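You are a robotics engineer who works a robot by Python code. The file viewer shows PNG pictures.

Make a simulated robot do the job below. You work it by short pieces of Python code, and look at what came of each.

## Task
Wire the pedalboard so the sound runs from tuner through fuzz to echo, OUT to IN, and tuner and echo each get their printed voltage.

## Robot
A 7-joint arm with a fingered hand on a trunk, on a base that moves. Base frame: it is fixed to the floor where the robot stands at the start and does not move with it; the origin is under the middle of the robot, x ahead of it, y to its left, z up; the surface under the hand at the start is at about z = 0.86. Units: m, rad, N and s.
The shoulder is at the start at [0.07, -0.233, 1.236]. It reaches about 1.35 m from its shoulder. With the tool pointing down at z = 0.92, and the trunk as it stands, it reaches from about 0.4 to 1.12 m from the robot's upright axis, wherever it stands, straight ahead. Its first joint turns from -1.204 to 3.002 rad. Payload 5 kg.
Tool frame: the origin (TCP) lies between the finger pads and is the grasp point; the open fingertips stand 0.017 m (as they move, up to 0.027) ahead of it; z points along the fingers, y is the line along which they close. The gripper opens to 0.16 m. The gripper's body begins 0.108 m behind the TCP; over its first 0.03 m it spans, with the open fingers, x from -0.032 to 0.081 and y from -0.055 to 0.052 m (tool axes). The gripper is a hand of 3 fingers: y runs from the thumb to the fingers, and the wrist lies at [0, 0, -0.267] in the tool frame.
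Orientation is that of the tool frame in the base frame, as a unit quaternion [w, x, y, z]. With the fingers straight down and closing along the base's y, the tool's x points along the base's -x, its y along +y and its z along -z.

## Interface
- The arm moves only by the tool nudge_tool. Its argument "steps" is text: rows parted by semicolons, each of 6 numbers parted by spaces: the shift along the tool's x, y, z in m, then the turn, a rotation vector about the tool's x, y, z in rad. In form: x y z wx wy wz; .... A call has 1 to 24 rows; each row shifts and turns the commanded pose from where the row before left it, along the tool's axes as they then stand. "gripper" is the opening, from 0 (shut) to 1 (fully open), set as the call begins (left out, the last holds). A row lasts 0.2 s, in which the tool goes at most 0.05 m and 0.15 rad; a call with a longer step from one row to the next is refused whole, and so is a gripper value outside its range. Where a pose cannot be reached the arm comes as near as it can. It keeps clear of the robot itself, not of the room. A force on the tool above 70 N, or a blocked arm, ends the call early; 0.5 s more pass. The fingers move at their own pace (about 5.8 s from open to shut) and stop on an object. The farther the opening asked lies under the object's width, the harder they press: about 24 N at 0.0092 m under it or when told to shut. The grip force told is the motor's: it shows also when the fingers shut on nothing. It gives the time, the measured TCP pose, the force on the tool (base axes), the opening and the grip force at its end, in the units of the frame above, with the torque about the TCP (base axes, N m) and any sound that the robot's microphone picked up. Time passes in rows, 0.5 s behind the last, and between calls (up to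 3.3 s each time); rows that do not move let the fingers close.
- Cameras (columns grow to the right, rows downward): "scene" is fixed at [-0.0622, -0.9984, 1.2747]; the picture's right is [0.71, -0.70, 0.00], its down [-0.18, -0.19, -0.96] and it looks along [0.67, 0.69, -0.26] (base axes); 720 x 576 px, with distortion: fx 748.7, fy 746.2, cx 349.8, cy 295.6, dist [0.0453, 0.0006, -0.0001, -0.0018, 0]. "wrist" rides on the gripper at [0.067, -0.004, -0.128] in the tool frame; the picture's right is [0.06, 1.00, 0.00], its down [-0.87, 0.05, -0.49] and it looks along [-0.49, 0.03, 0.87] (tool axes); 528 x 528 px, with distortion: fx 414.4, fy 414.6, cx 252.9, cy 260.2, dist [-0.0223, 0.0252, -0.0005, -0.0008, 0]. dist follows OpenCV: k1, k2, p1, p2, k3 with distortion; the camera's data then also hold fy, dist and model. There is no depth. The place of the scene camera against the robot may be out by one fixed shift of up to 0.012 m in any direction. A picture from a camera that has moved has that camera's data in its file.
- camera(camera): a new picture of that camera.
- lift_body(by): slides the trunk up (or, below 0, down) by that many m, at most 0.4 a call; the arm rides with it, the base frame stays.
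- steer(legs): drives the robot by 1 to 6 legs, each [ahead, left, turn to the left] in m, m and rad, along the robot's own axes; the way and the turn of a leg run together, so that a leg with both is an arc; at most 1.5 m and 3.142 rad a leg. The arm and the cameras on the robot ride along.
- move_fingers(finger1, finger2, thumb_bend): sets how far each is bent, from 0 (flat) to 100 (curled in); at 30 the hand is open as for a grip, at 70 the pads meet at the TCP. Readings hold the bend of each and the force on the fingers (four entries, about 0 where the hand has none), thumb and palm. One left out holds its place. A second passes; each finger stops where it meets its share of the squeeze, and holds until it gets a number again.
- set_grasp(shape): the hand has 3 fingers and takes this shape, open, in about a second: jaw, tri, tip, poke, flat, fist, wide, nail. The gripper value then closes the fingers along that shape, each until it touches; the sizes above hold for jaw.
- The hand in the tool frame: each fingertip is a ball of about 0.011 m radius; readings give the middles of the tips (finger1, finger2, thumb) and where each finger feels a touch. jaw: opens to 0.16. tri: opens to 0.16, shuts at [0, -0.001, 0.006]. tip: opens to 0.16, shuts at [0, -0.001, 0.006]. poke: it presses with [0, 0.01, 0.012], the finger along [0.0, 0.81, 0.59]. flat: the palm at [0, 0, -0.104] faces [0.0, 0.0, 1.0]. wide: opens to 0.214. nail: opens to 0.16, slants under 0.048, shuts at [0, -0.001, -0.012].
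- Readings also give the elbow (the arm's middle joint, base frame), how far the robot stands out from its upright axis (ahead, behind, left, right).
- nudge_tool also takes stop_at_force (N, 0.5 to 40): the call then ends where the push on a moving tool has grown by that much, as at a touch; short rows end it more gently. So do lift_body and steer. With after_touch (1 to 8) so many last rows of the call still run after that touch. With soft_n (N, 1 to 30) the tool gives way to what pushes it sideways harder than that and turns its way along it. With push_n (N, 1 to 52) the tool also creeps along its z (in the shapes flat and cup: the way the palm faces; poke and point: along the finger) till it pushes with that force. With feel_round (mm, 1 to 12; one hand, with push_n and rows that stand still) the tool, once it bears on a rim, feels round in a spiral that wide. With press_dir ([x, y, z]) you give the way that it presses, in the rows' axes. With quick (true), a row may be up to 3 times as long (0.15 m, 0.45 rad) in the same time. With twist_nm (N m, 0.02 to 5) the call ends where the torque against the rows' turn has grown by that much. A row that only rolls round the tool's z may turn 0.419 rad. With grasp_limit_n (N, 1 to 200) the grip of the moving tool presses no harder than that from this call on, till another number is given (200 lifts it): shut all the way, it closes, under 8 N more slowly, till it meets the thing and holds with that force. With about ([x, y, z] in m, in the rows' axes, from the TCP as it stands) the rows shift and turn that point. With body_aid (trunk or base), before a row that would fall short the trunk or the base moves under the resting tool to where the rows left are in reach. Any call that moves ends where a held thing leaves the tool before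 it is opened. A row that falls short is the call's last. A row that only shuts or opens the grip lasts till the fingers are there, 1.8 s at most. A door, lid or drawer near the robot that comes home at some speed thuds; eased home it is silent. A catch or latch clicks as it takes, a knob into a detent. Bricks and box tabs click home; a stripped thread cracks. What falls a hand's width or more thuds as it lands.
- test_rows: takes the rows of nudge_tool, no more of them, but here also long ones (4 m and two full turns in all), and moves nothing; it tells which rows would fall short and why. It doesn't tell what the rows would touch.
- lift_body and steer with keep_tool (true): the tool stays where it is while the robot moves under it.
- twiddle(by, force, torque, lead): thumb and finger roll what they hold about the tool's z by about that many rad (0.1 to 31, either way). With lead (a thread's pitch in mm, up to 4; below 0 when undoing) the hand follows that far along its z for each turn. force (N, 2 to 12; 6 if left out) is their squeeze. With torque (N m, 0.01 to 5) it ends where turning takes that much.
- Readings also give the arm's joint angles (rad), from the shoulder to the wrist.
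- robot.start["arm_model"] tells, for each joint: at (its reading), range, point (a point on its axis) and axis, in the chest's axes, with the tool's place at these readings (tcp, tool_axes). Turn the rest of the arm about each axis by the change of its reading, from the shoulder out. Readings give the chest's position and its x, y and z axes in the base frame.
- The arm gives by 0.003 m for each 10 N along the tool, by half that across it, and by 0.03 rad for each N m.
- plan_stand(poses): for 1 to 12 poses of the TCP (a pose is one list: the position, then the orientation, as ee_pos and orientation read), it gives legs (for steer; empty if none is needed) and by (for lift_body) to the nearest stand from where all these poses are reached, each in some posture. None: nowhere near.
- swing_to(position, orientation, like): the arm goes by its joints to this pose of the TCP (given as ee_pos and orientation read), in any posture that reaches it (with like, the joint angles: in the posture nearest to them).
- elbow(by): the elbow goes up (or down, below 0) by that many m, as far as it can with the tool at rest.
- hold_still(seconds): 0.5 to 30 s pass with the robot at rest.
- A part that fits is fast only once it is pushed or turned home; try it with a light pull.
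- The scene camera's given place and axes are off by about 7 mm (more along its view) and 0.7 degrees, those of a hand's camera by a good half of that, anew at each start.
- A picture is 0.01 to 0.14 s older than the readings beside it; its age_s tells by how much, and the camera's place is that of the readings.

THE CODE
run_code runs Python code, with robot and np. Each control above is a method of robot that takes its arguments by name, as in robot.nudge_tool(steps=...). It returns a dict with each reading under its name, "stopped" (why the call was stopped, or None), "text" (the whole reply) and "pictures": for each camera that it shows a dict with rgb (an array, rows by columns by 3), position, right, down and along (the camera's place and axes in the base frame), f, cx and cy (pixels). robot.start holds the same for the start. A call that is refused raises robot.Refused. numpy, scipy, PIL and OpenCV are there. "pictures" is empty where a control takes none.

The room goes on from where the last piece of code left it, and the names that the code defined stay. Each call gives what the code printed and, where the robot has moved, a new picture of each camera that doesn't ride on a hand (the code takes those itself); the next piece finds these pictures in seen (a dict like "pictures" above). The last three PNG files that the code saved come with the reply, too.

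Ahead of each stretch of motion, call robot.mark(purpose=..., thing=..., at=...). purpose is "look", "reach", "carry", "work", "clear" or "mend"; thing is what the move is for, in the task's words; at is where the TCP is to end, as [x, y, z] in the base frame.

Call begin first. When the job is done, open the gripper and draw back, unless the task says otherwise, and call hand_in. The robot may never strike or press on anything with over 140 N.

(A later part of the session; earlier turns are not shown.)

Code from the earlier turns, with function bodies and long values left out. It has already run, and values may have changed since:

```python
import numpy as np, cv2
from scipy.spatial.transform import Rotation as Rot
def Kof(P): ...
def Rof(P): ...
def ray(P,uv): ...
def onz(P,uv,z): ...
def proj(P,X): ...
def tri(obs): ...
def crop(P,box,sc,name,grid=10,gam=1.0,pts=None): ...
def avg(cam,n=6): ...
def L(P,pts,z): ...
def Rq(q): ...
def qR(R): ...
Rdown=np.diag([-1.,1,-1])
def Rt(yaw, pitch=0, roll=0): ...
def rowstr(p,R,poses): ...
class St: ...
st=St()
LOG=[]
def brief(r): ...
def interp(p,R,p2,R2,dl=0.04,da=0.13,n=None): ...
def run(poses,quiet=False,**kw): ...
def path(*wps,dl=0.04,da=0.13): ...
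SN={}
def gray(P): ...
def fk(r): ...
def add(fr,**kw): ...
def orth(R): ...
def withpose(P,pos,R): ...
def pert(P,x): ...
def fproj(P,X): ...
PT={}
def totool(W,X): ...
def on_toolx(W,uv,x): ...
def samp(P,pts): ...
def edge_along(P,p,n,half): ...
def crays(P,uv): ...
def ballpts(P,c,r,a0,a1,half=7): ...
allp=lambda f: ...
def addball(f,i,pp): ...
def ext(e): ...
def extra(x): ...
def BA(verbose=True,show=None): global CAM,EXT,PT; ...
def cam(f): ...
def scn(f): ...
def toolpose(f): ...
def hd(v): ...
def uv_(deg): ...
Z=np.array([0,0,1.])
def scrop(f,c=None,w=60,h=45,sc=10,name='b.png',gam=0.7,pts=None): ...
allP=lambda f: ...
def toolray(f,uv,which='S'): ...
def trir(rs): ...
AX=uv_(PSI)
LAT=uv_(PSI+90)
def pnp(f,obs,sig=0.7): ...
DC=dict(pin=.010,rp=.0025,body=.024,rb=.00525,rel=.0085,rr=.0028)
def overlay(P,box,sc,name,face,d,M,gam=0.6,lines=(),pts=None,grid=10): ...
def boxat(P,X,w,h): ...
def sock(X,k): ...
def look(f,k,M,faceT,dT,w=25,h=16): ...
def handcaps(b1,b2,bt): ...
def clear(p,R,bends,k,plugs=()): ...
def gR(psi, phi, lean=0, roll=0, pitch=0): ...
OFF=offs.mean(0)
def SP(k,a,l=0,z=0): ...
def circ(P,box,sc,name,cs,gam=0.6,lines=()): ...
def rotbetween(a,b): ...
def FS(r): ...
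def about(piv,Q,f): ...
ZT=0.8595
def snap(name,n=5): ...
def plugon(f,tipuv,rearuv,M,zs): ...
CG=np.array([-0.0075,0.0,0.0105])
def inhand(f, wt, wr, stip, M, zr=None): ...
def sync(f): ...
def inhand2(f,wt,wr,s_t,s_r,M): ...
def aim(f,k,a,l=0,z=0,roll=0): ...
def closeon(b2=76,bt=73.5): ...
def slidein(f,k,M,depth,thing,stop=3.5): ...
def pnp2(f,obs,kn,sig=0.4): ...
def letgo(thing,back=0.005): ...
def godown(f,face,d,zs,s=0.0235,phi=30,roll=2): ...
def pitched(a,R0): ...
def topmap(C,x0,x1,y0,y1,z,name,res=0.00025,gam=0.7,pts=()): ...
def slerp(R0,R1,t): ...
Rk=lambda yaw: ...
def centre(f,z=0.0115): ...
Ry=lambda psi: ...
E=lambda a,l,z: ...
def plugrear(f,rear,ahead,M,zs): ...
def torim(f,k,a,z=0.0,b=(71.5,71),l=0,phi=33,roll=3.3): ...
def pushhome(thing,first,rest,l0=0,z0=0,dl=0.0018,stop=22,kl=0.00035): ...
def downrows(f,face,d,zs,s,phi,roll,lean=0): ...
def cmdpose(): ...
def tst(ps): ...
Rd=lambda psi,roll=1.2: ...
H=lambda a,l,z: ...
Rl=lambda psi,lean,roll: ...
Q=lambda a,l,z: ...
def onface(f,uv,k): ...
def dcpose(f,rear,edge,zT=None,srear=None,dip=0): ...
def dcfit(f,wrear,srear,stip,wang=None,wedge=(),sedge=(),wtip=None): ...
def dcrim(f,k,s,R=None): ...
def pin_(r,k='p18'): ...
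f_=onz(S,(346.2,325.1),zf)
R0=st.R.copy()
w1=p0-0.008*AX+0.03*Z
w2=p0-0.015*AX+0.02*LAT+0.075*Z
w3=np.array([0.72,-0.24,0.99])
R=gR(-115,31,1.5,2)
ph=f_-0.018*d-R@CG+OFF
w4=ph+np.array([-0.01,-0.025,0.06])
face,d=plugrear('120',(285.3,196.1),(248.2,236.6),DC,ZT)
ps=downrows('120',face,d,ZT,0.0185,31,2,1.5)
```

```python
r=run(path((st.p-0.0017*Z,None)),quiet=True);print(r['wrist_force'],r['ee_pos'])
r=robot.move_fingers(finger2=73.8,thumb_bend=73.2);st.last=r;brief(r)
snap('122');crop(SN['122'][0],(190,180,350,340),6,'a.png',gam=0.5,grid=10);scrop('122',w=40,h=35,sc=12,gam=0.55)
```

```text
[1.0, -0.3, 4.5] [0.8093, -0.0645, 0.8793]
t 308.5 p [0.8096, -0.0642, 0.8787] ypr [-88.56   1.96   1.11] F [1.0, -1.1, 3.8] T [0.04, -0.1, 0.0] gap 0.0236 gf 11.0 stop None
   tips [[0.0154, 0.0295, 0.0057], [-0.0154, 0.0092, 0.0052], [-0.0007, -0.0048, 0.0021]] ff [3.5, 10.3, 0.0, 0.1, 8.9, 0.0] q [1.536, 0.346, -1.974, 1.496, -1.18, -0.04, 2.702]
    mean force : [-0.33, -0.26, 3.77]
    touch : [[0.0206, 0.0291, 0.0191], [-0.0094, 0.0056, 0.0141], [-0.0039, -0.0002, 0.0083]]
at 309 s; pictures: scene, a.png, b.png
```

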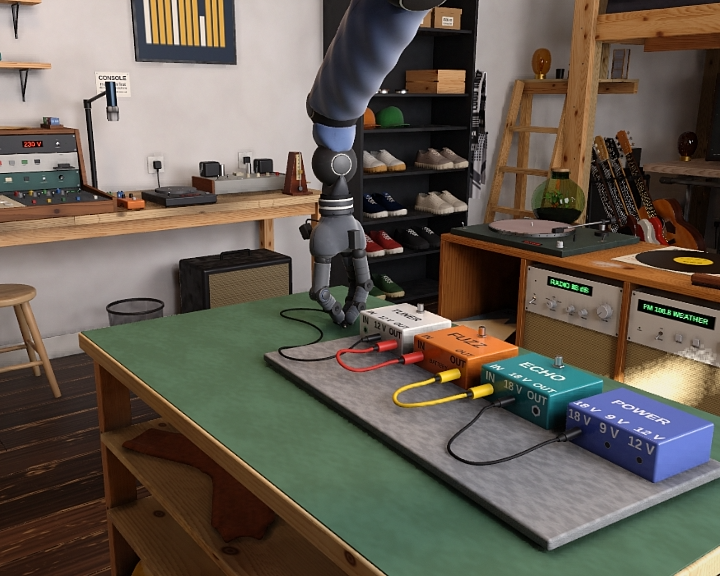

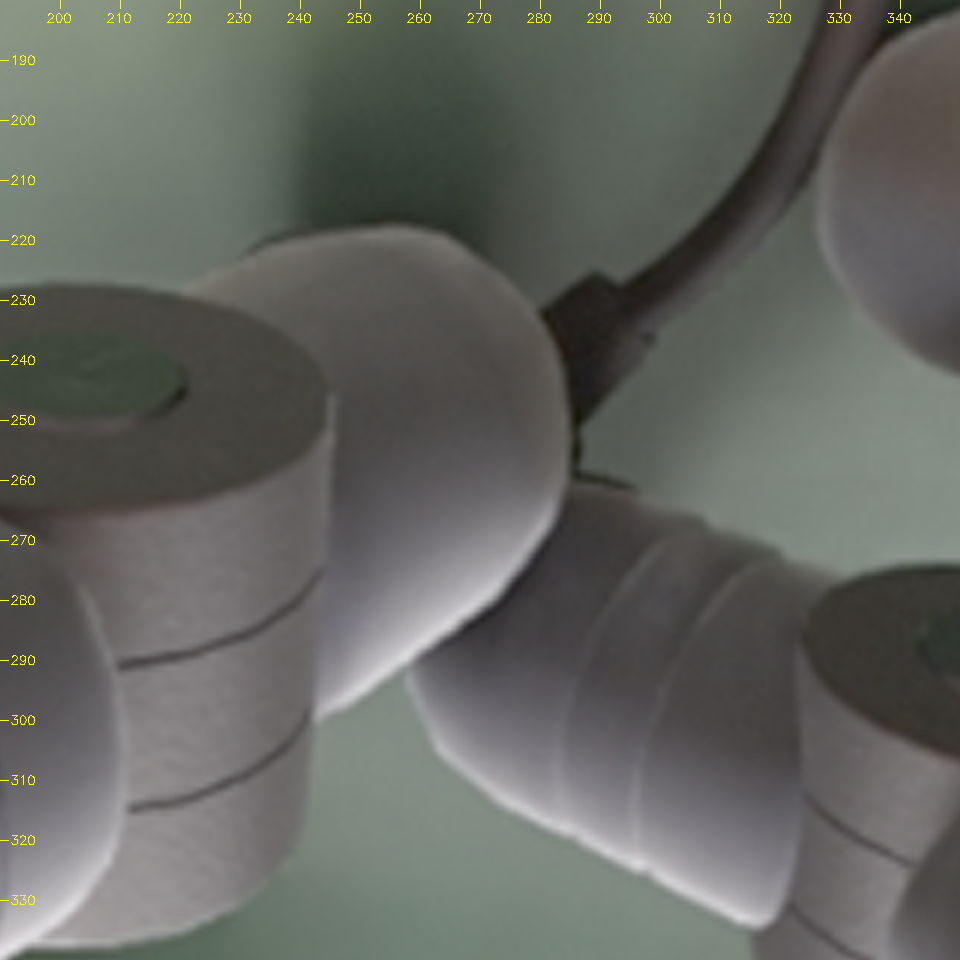

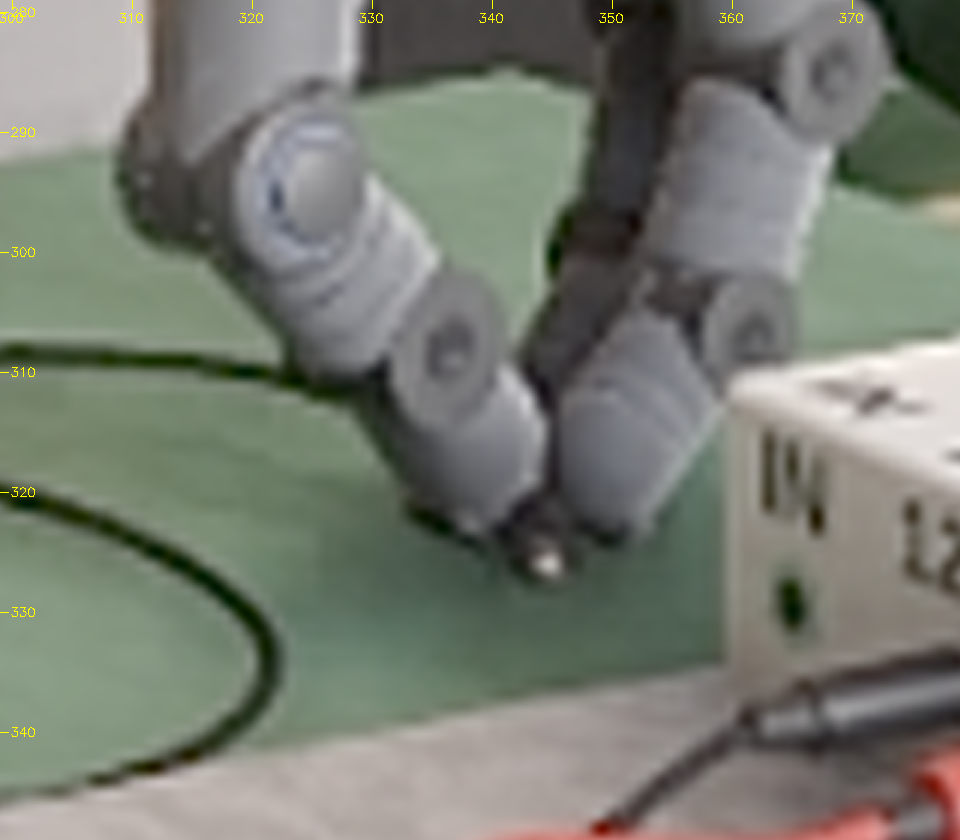

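```python
from scipy.interpolate import CubicSpline
p0=st.p.copy();R0=st.R.copy();Rend=gR(-42,36,1,1.2)
pend=SP('p12',-33,-3,1)-Rend@np.array([-0.0222,-0.0095,0.0135])+np.array([0,-0.002,0.0008]);print(pend)
W=np.array([p0+0.004*Z,p0+np.array([-0.004,0,0.05]),[0.74,-0.11,1.06],[0.61,-0.27,1.17],[0.545,-0.47,1.15],[0.545,-0.62,1.03],pend+np.array([-0.012,0.004,0.03]),pend])
u=np.r_[0,np.cumsum(np.linalg.norm(np.diff(W,axis=0),axis=1))];cs=CubicSpline(u,W,bc_type='natural');L=u[-1];print(L)
ss=[];s_=0
while s_<L-1e-4:
    s_=min(L,s_+min(0.034,0.006+0.45*s_,0.004+0.35*(L-s_)));ss.append(s_)
allps=[(p0+0.002*Z,R0),(p0+0.004*Z,R0)]+[(cs(s),slerp(R0,Rend,float(np.clip((s-0.03)/(0.6*L),0,1)))) for s in ss]
print(len(allps));ps=allps[:22];print(ps[-1][0])
if tst(ps):
    robot.mark(purpose='carry',thing='long power lead',at=pend.tolist())
    r=run(ps)
    snap('123');crop(SN['123'][0],(0,0,528,528),2,'a.png',gam=0.6,grid=50);crop(SN['123'][1],(240,60,620,460),2.5,'b.png',gam=0.7,grid=50)
```

```text
[ 0.5904 -0.6789  0.9088]
0.9821407523350015
37
[ 0.5581 -0.41    1.1696]
22 every row is in reach
t 313.5 p [0.5575, -0.4102, 1.1663] ypr [-11.49   1.68   0.51] F [-1.2, -0.4, 0.0] T [-0.01, 0.0, 0.01] gap 0.0231 gf 9.2 stop None
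   tips [[0.0154, 0.0295, 0.0057], [-0.0154, 0.0092, 0.0052], [-0.0001, -0.0043, 0.0015]] ff [0.1, 9.3, 0.0, 0.1, 9.1, 0.0] q [2.246, 1.161, -2.19, 2.29, -1.4, 0.168, 1.265]
    touch : [None, [-0.0101, 0.006, 0.0148], [-0.0056, -0.0012, 0.0122]]
    joints allow a turn about the tool's z of : [1.745, -4.189]
frames used 3
at 314 s; pictures: scene, a.png, b.png
```

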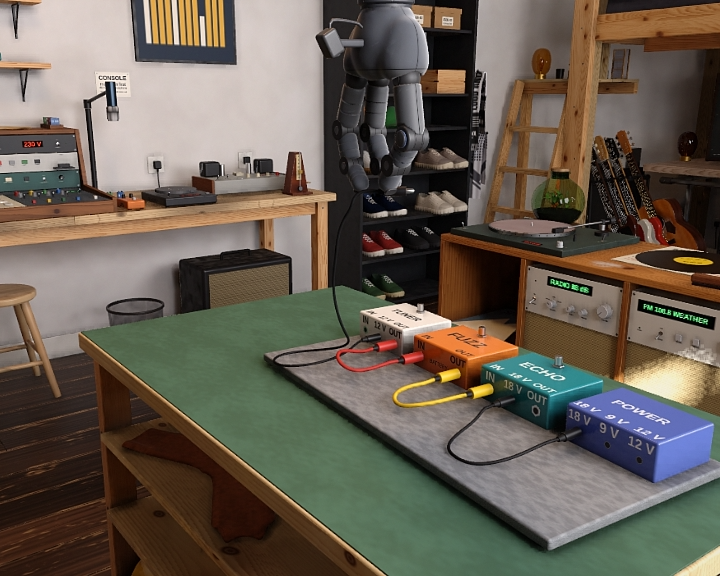

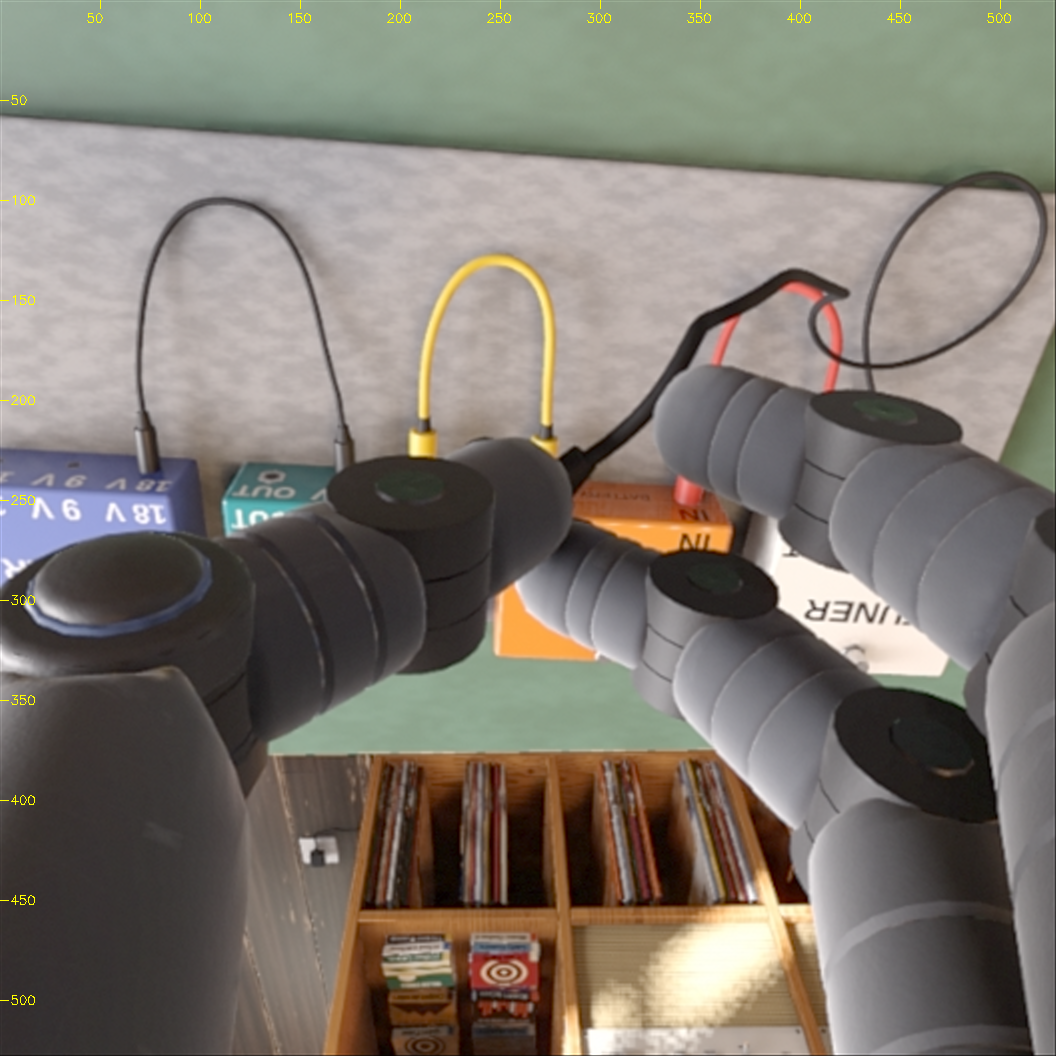

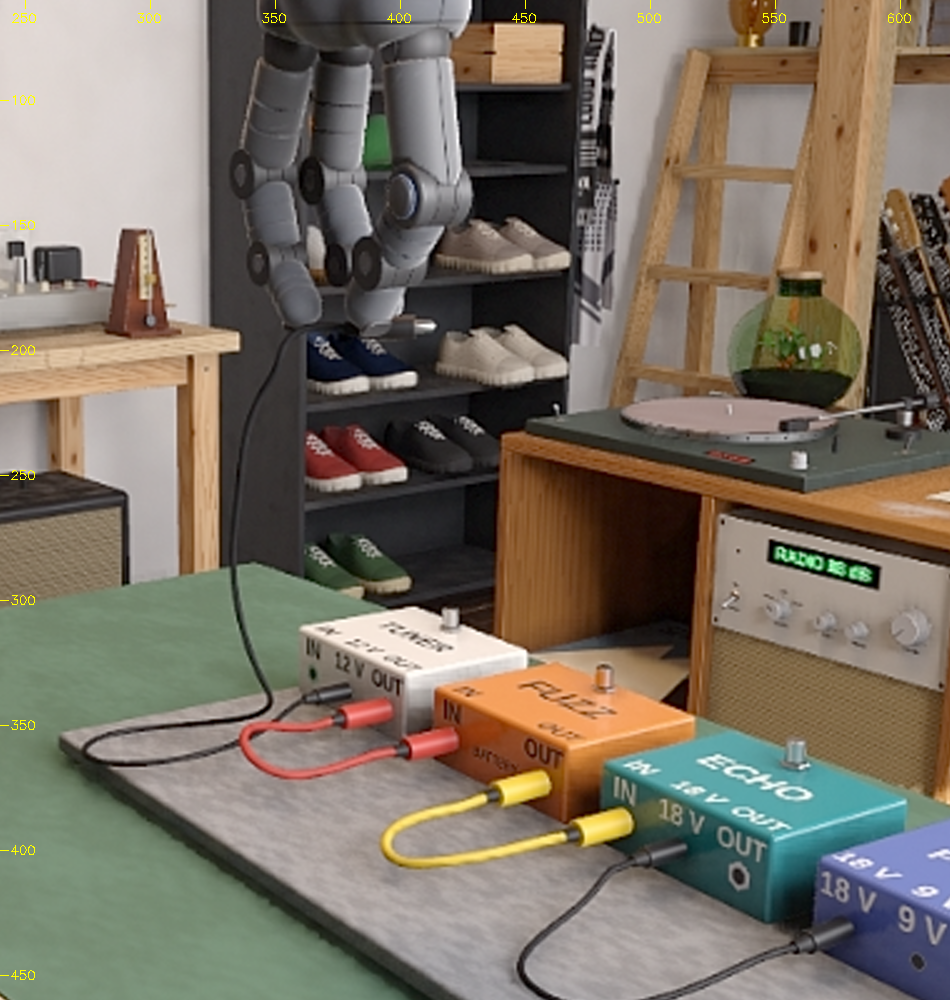

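```python
p0=st.p.copy();R0=st.R.copy()
W=np.array([p0,[0.545,-0.53,1.195],[0.55,-0.64,1.195],[0.56,-0.685,1.175]])
u=np.r_[0,np.cumsum(np.linalg.norm(np.diff(W,axis=0),axis=1))];cs=CubicSpline(u,W,bc_type='natural');L=u[-1]
ss=[];s_=0
while s_<L-1e-4:
    s_=min(L,s_+min(0.03,0.012+0.45*s_,0.008+0.35*(L-s_)));ss.append(s_)
ps=[(cs(s),slerp(R0,Rend,s/L)) for s in ss]
print([round(float(np.linalg.norm(p-SP('t12',-33))),3) for p,_ in ps][-4:])
if tst(ps):
    r=run(ps)
    snap('124');crop(SN['124'][0],(0,0,528,528),2,'a.png',gam=0.6,grid=50);crop(SN['124'][1],(240,100,680,490),2.5,'b.png',gam=0.7,grid=50)
```

```text
[0.537, 0.549, 0.556, 0.559]
12 would fall short: row 6, 7, 8, 9, 10, 11 (row 6: joint 3, 5 at its end (1 is at the shoulder); short by 0.022 m and 0.0 rad; another posture of the arm reaches the last pose; with body_aid the robot looks for a place from which the rows are in reach)
at 314 s; pictures: scene
```

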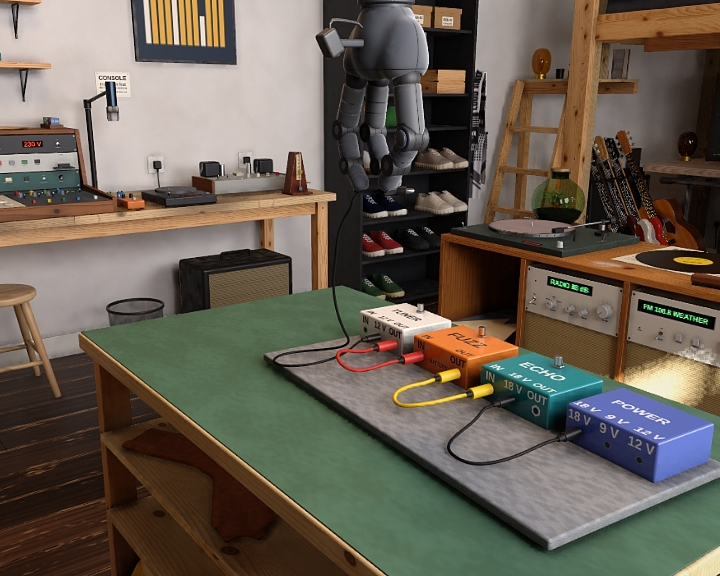

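```python
def spl(W,R1,v=0.03,v0=0.012,v1=0.008):
    R0=st.R.copy();W=np.array([st.p]+list(W));u=np.r_[0,np.cumsum(np.linalg.norm(np.diff(W,axis=0),axis=1))];cs=CubicSpline(u,W,bc_type='natural');L=u[-1];ss=[];s_=0
    while s_<L-1e-4:
        s_=min(L,s_+min(v,v0+0.45*s_,v1+0.35*(L-s_)));ss.append(s_)
    return [(cs(s),slerp(R0,R1,s/L)) for s in ss]
for W in ([[0.55,-0.53,1.165],[0.56,-0.64,1.15],[0.565,-0.70,1.125]],[[0.57,-0.53,1.17],[0.585,-0.64,1.16],[0.59,-0.71,1.14]],[[0.55,-0.53,1.15],[0.555,-0.64,1.125],[0.56,-0.71,1.095]]):
    ps=spl(W,Rend);tst(ps);print(np.linalg.norm(ps[-1][0]-SP('t12',-33)))
```

```text
13 would fall short: row 7, 8, 9, 10, 11 (row 7: joint 3, 5 at its end (1 is at the shoulder); short by 0.021 m and 0.0 rad; another posture of the arm reaches the last pose; with body_aid the robot looks for a place from which the rows are in reach)
0.5475510317286612
13 would fall short: row 9, 10, 11 (row 9: joint 3, 5 at its end (1 is at the shoulder); short by 0.031 m and 0.017 rad; another posture of the arm reaches the last pose; with body_aid the robot looks for a place from which the rows are in reach)
0.5569363776750192
13 would fall short: row 8, 9, 10, 12 (row 8: joint 3, 5 at its end (1 is at the shoulder); short by 0.031 m and 0.017 rad; another posture of the arm reaches the last pose; with body_aid the robot looks for a place from which the rows are in reach)
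0.5458079684332048
at 314 s; pictures: scene
```

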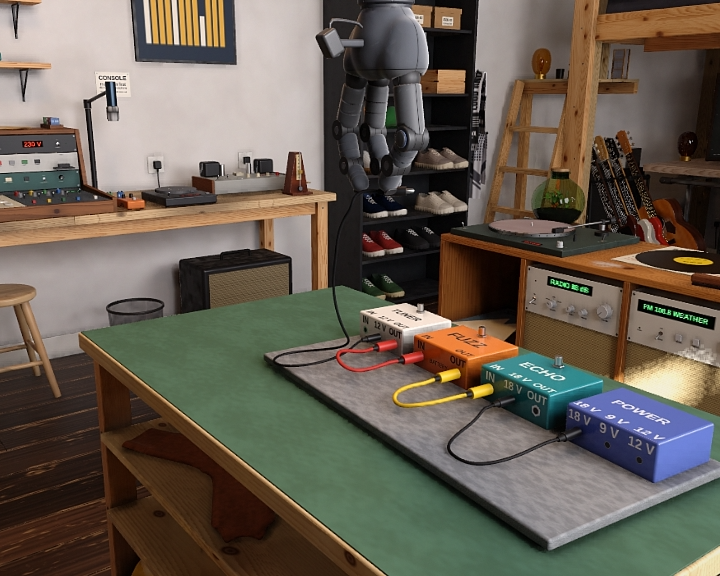

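```python
am=robot.start['arm_model'];print([j['range'] for j in am['joints']] if isinstance(am,dict) and 'joints' in am else am)
for r in LOG[-42:-30]: print(r['time_s'],r['ee_pos'],r['joint angles'],r['chest position'][2])
tst(allps[22:])
up=pend+np.array([-0.008,0,0.035])
for W in ([[0.60,-0.53,1.17],[0.635,-0.63,1.16],[0.65,-0.70,1.15]],[[0.60,-0.53,1.19],[0.65,-0.62,1.2],[0.67,-0.68,1.2]],[[0.60,-0.53,1.17],[0.635,-0.63,1.15],[0.635,-0.70,1.09],[0.60,-0.70,1.0],up,pend],[[0.57,-0.52,1.12],[0.58,-0.62,1.05],[0.58,-0.68,0.98],up,pend]):
    ps=spl(W,Rend);tst(ps);print(np.linalg.norm(ps[-1][0]-SP('t12',-33)))
```

```text
{'at': [2.38377, 0.6463, -1.97449, 1.94744, -1.46084, 0.62448, 1.2034], 'range': [[-1.15192, 2.96706], [-0.40143, 2.56563], [-2.56563, 2.56563], [0.03491, 2.51327], [-1.46608, 1.46608], [-2.00713, 2.00713], [-3.00197, 3.00197]], 'point': [[0.0652, -0.1406, 0.0013], [0.0652, -0.2285, 0.0017], [0.1572, -0.3296, 0.1001], [0.3971, -0.5378, 0.3348], [0.6027, -0.1653, 0.318], [0.6547, -0.1856, 0.2421], [0.6551, -0.186, 0.1871]], 'axis': [[0.0, -1.0, 0.0038], [0.729, -0.0026, -0.6845], [0.5464, -0.6, 0.5843], [-0.5085, 0.3167, 0.8007], [0.7529, -0.2877, 0.5919], [0.3595, 0.9331, -0.0036], [0.007, -0.0066, -1.0]], 'slides': [False, False, False, False, False, False, False], 'tcp': [0.6565, -0.1874, -0.0247], 'tool_axes': [[-1.0, 0.0003, -0.007], [0.0003, 1.0, -0.0066], [0.007, -0.0066, -1.0]]}
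214.3 [0.4526, -0.3184, 0.8789] [1.862, 1.026, -2.239, 2.45, -1.189, -0.195, -0.62] 1.3367
220.2 [0.5388, -0.4206, 1.1718] [2.581, 1.117, -2.332, 2.267, -1.461, 0.422, -0.084] 1.3387
230.1 [0.6406, -0.6295, 1.1571] [2.41, 1.251, -2.478, 1.819, -1.393, 0.222, 0.072] 1.448
234.9 [0.6308, -0.5063, 0.9093] [1.684, 1.182, -2.11, 1.887, -1.119, -0.075, 0.267] 1.4441
236.1 [0.6462, -0.51, 0.9074] [1.682, 1.131, -2.114, 1.859, -1.157, -0.105, 0.286] 1.4441
237.7 [0.6519, -0.5095, 0.9098] [1.682, 1.122, -2.108, 1.848, -1.161, -0.098, 0.283] 1.4441
238.7 [0.6428, -0.5126, 0.9094] [1.663, 1.208, -2.08, 1.874, -1.08, -0.08, 0.319] 1.4443
242.2 [0.6437, -0.5135, 0.8959] [1.641, 1.203, -2.08, 1.862, -1.059, -0.087, 0.311] 1.4443
242.9 [0.644, -0.5146, 0.8956] [1.639, 1.201, -2.08, 1.861, -1.059, -0.091, 0.309] 1.4444
245.6 [0.6327, -0.5099, 0.9085] [1.655, 1.225, -2.07, 1.901, -1.086, -0.096, 0.325] 1.4444
246.8 [0.6413, -0.5105, 0.9074] [1.653, 1.215, -2.068, 1.878, -1.075, -0.084, 0.166] 1.4437
249.1 [0.6505, -0.513, 0.9081] [1.649, 1.206, -2.063, 1.862, -1.079, -0.079, 0.164] 1.4437
15 every row is in reach
13 every row is in reach
0.5434070536117352
13 every row is in reach
0.5503805788067585
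20 every row is in reach
0.4695878243725153
16 every row is in reach
0.46958782437251534
at 314 s; pictures: scene
```

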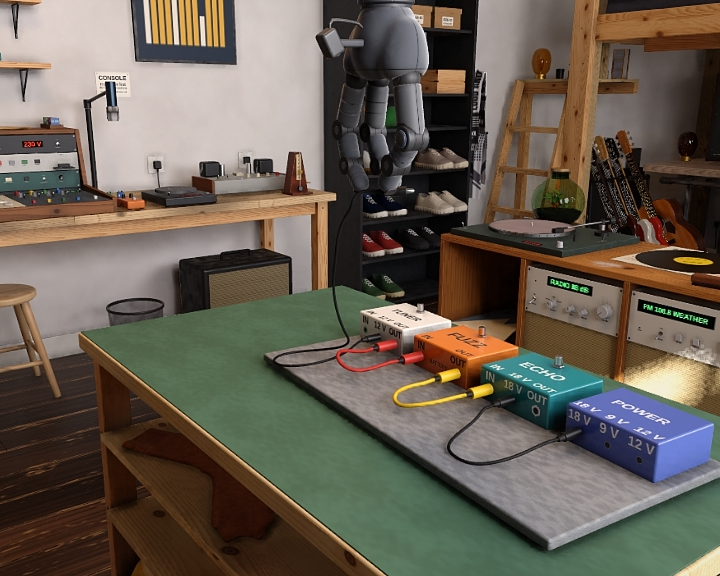

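```python
for W in ([[0.595,-0.53,1.17],[0.62,-0.63,1.155],[0.625,-0.705,1.125]],[[0.60,-0.53,1.17],[0.635,-0.63,1.16],[0.64,-0.705,1.135]]):
    ps=spl(W,Rend)
    if tst(ps):
        r=run(ps)
        snap('124');crop(SN['124'][0],(0,0,528,528),2,'a.png',gam=0.6,grid=50);crop(SN['124'][1],(260,130,700,490),2.5,'b.png',gam=0.7,grid=50);break
```

```text
13 every row is in reach
t 316.5 p [0.6238, -0.7056, 1.1248] ypr [-6.31  1.58  0.43] F [0.3, -0.1, -0.3] T [0.0, -0.01, 0.0] gap 0.0231 gf 9.5 stop None
   tips [[0.0154, 0.0295, 0.0057], [-0.0154, 0.0092, 0.0052], [-0.0001, -0.0043, 0.0015]] ff [0.0, 9.4, 0.0, 0.1, 9.2, 0.0] q [2.325, 1.367, -2.381, 1.735, -1.454, 0.115, 0.429]
    touch : [None, [-0.0096, 0.0063, 0.0149], [-0.0053, -0.0014, 0.0125]]
    joints allow a turn about the tool's z of : [2.618, -3.316]
frames used 1
at 317 s; pictures: scene, a.png, b.png
```

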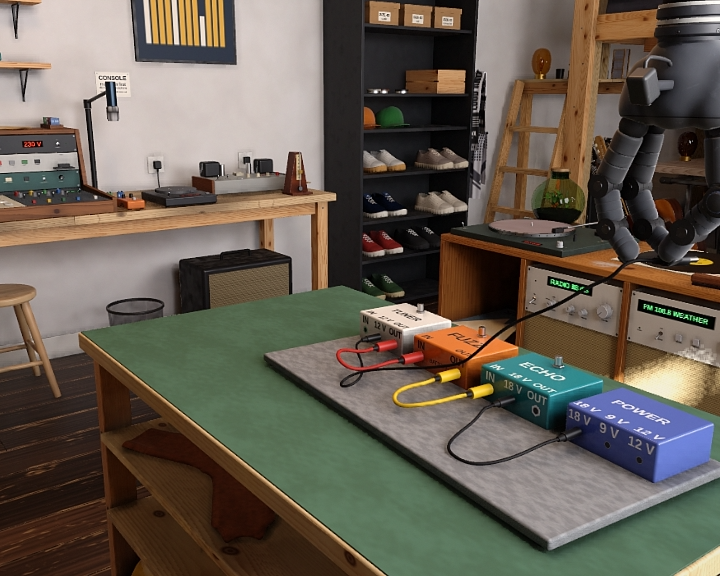

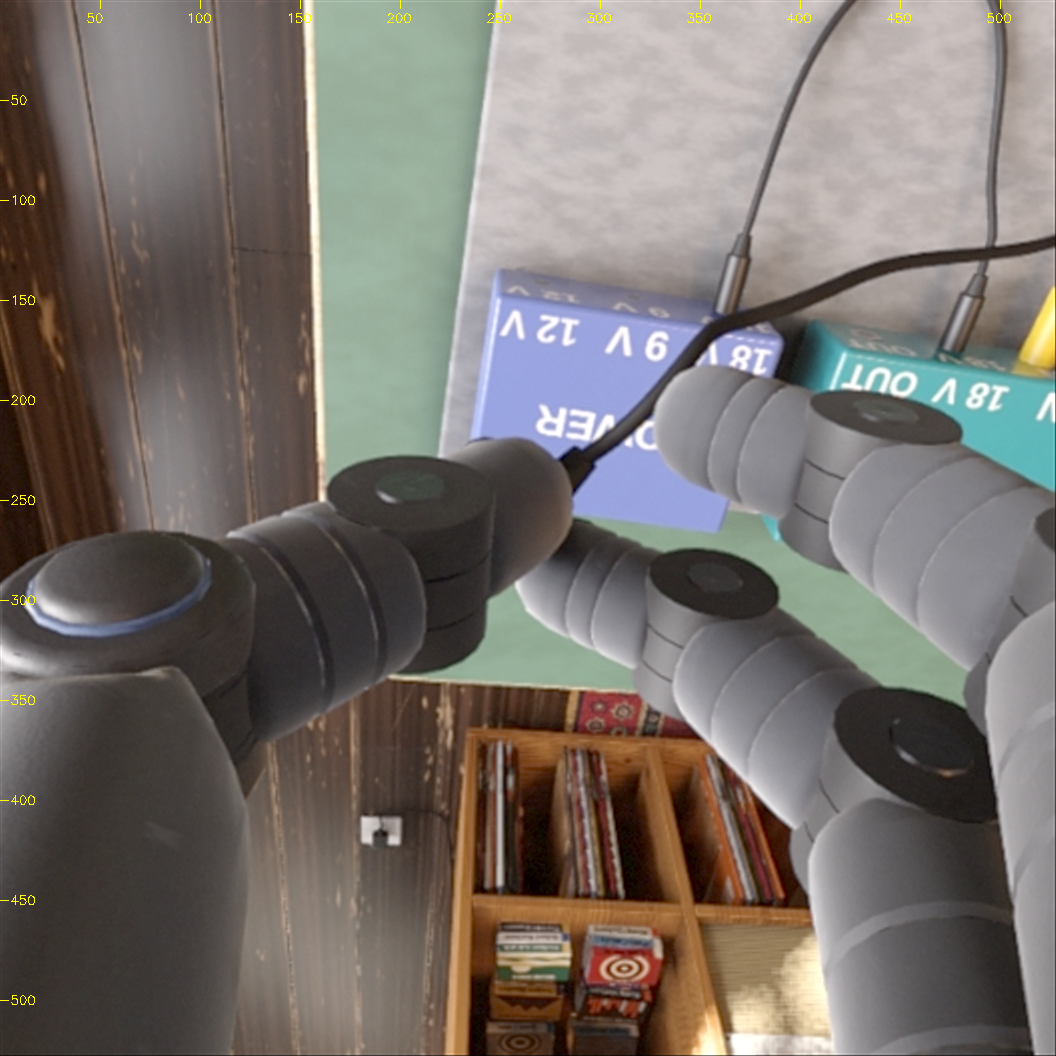

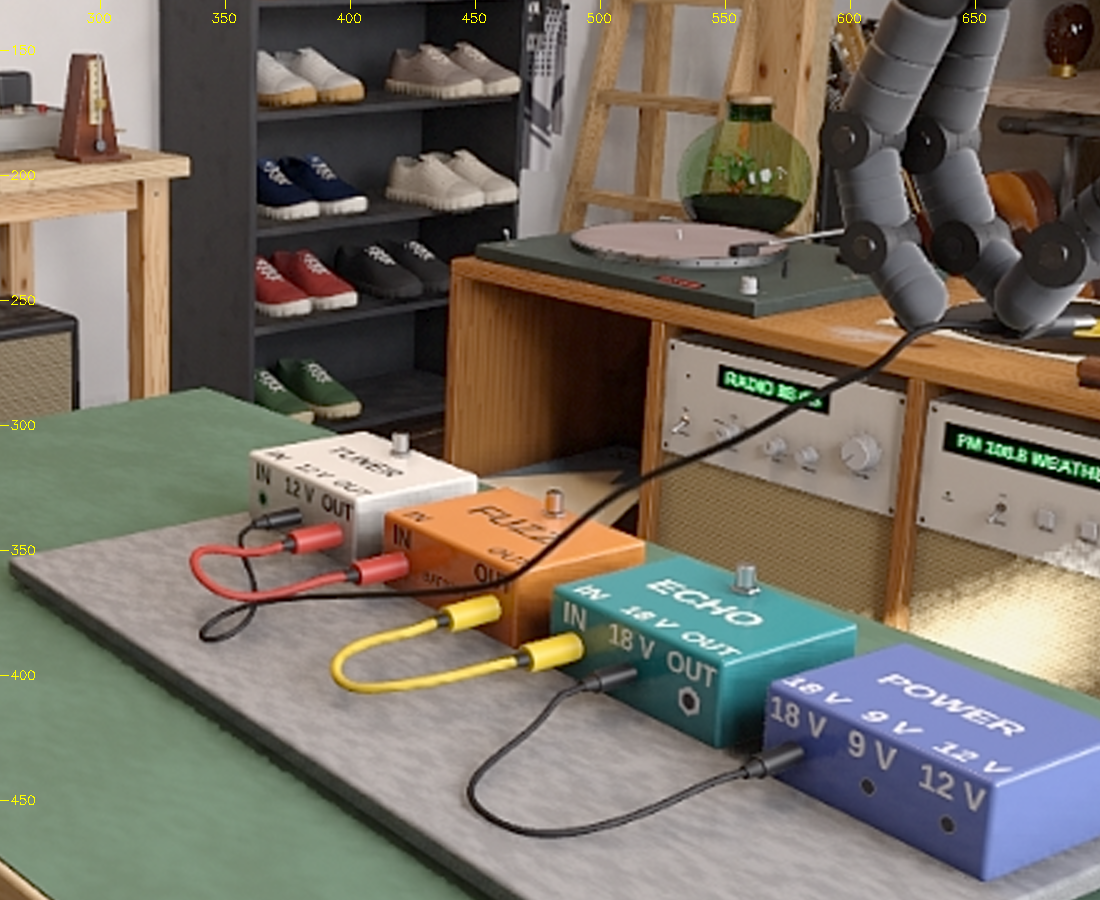

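```python
ps=spl([[0.595,-0.70,1.03],pend+np.array([-0.008,-0.004,0.04]),pend],Rend,v=0.028,v1=0.004)
if tst(ps):
    r=run(ps)
    snap('125');snap('125');SN['125']=(SN['125'][0],avg('scene',8))
    crop(SN['125'][0],(120,180,420,460),3.6,'a.png',gam=0.5,grid=20,pts=fproj(cam('125'),np.array([PT['p12'],PT['p9']])));scrop('125',w=45,h=35,sc=12,gam=0.55)
    crop(SN['125'][0],(260,200,320,260),14,'c.png',gam=0.45,grid=5)
```

```text
12 every row is in reach
t 319.4 p [0.589, -0.6789, 0.9086] ypr [-6.43  1.48  0.31] F [0.3, 0.3, -0.2] T [0.0, -0.01, 0.0] gap 0.023 gf 9.1 stop None
   tips [[0.0154, 0.0295, 0.0057], [-0.0154, 0.0092, 0.0052], [-0.0001, -0.0043, 0.0015]] ff [0.1, 9.2, 0.0, 0.1, 9.3, 0.1] q [1.766, 1.389, -2.183, 1.758, -1.126, -0.056, 0.457]
    touch : [None, [-0.0096, 0.0053, 0.0146], [-0.0046, -0.0017, 0.0111]]
    joints allow a turn about the tool's z of : [2.443, -3.491]
at 319 s; pictures: scene, a.png, b.png, c.png
```

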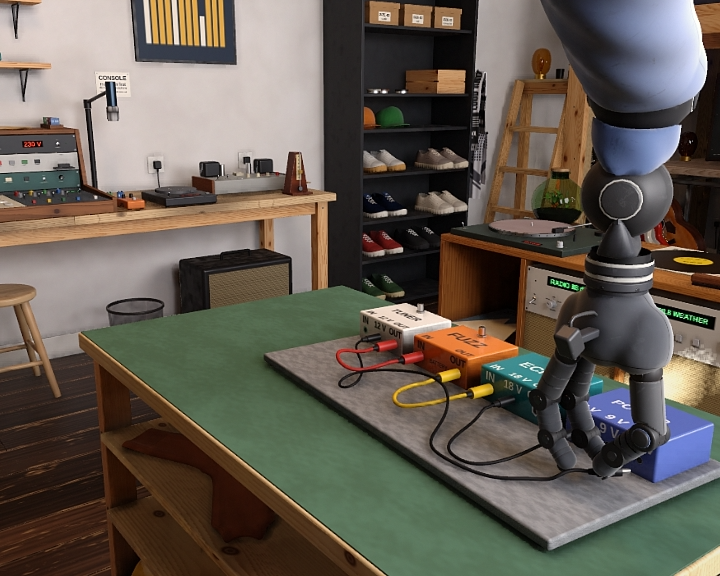

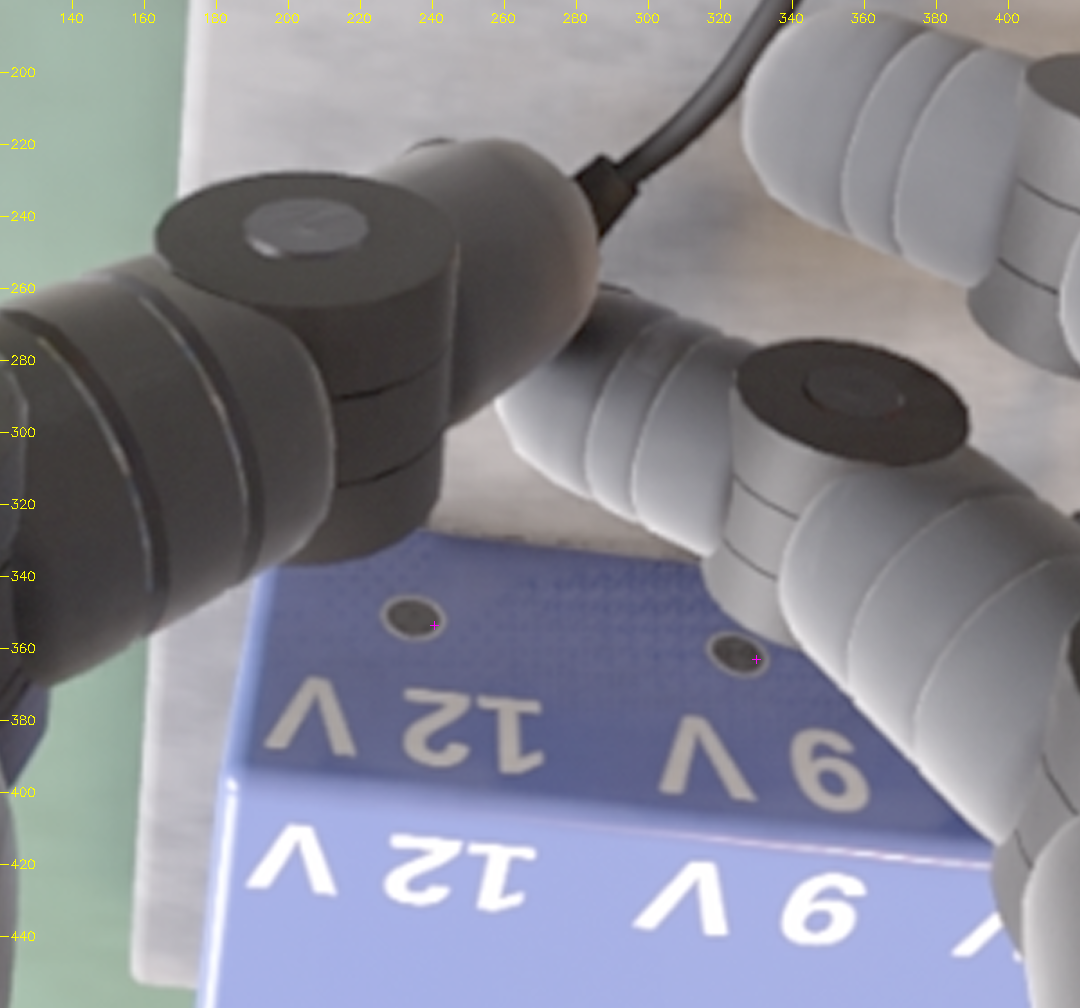

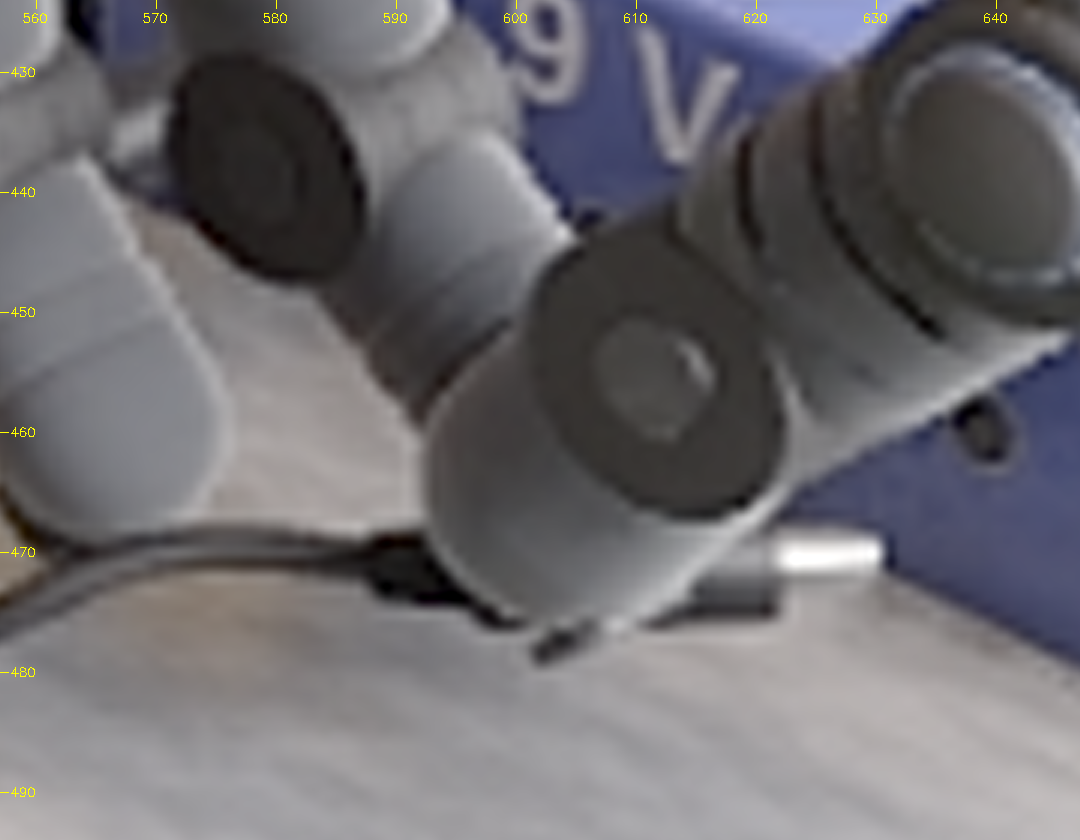

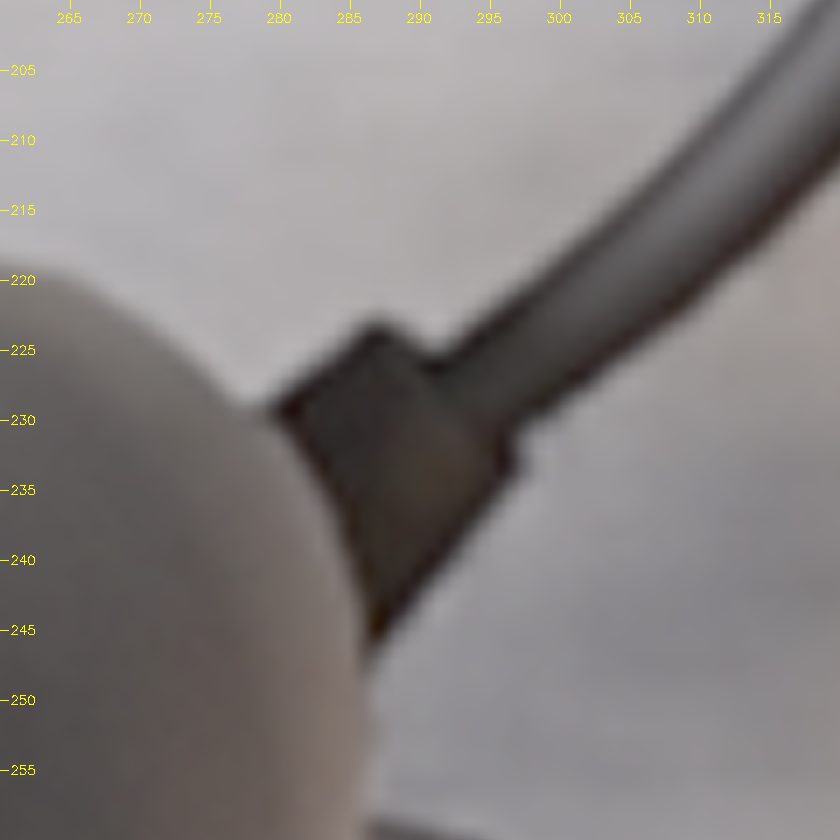

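```python
kn=[((205.4,243.3),.0128,(611.6,455.2)),((356.5,289.5),-.004,(578.7,438.3))]
pnp2('125',dict(p12=(235,351.7),p9=(325,361.5)),kn);print(st.p-toolpose('125')[0])
pnp2('125',dict(p12=(235,351.7)),kn);print(st.p-toolpose('125')[0],fproj(cam('125'),PT['p9']))
faceT,dT=dcfit('125',(292.4,227.8),(587.8,471.2),(628.3,470.6),wang=45.3,sedge=[(618,476),(613,476.1)])
print(faceT,dT)
look('125','p12',DC,faceT,dT)
crop(SN['125'][0],(215,338,285,403),14,'c.png',gam=0.6,grid=5,pts=fproj(cam('125'),PT['p12']))
p,R=aim('125','p12',-14,0,-0.3);print(p,(p-st.p)@np.array([AX,LAT,Z]).T*1000,Rot.from_matrix(R@Rdown).as_euler('ZYX',degrees=True))
```

```text
pnp [ 0.0024  0.0007 -0.0005  0.0001 -0.0005 -0.0007] [ 0.9  0.5 -1.3 -0.4  0.3  1.2  0.9 -0.6]
[ 0.0002 -0.0012  0.0018]
pnp [ 0.0023  0.0006 -0.0007 -0.0006  0.0009 -0.001 ] [ 0.   0.2  0.   0.9  0.6 -1. ]
[ 0.0003 -0.0013  0.0016] [[323.9999 361.1924]]
rear [ 4.7412  9.6526 14.3738] phi,dip [37.7237 -0.546 ] res [ 0.1 -0.1  0.6 -0.   0.   0.1 -0.   0.   0.1 -0.1]
[-0.021  -0.0102  0.0141] [-0.7909 -0.6118 -0.0095]
face [-34.43  -4.74  -0.51] dir [-32.4   1.4]
[ 0.6081 -0.691   0.9096] [19.8455 -8.304   0.7993] [26.4172 -0.1792  0.9168]
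at 319 s; pictures: a.png, b.png, c.png
```

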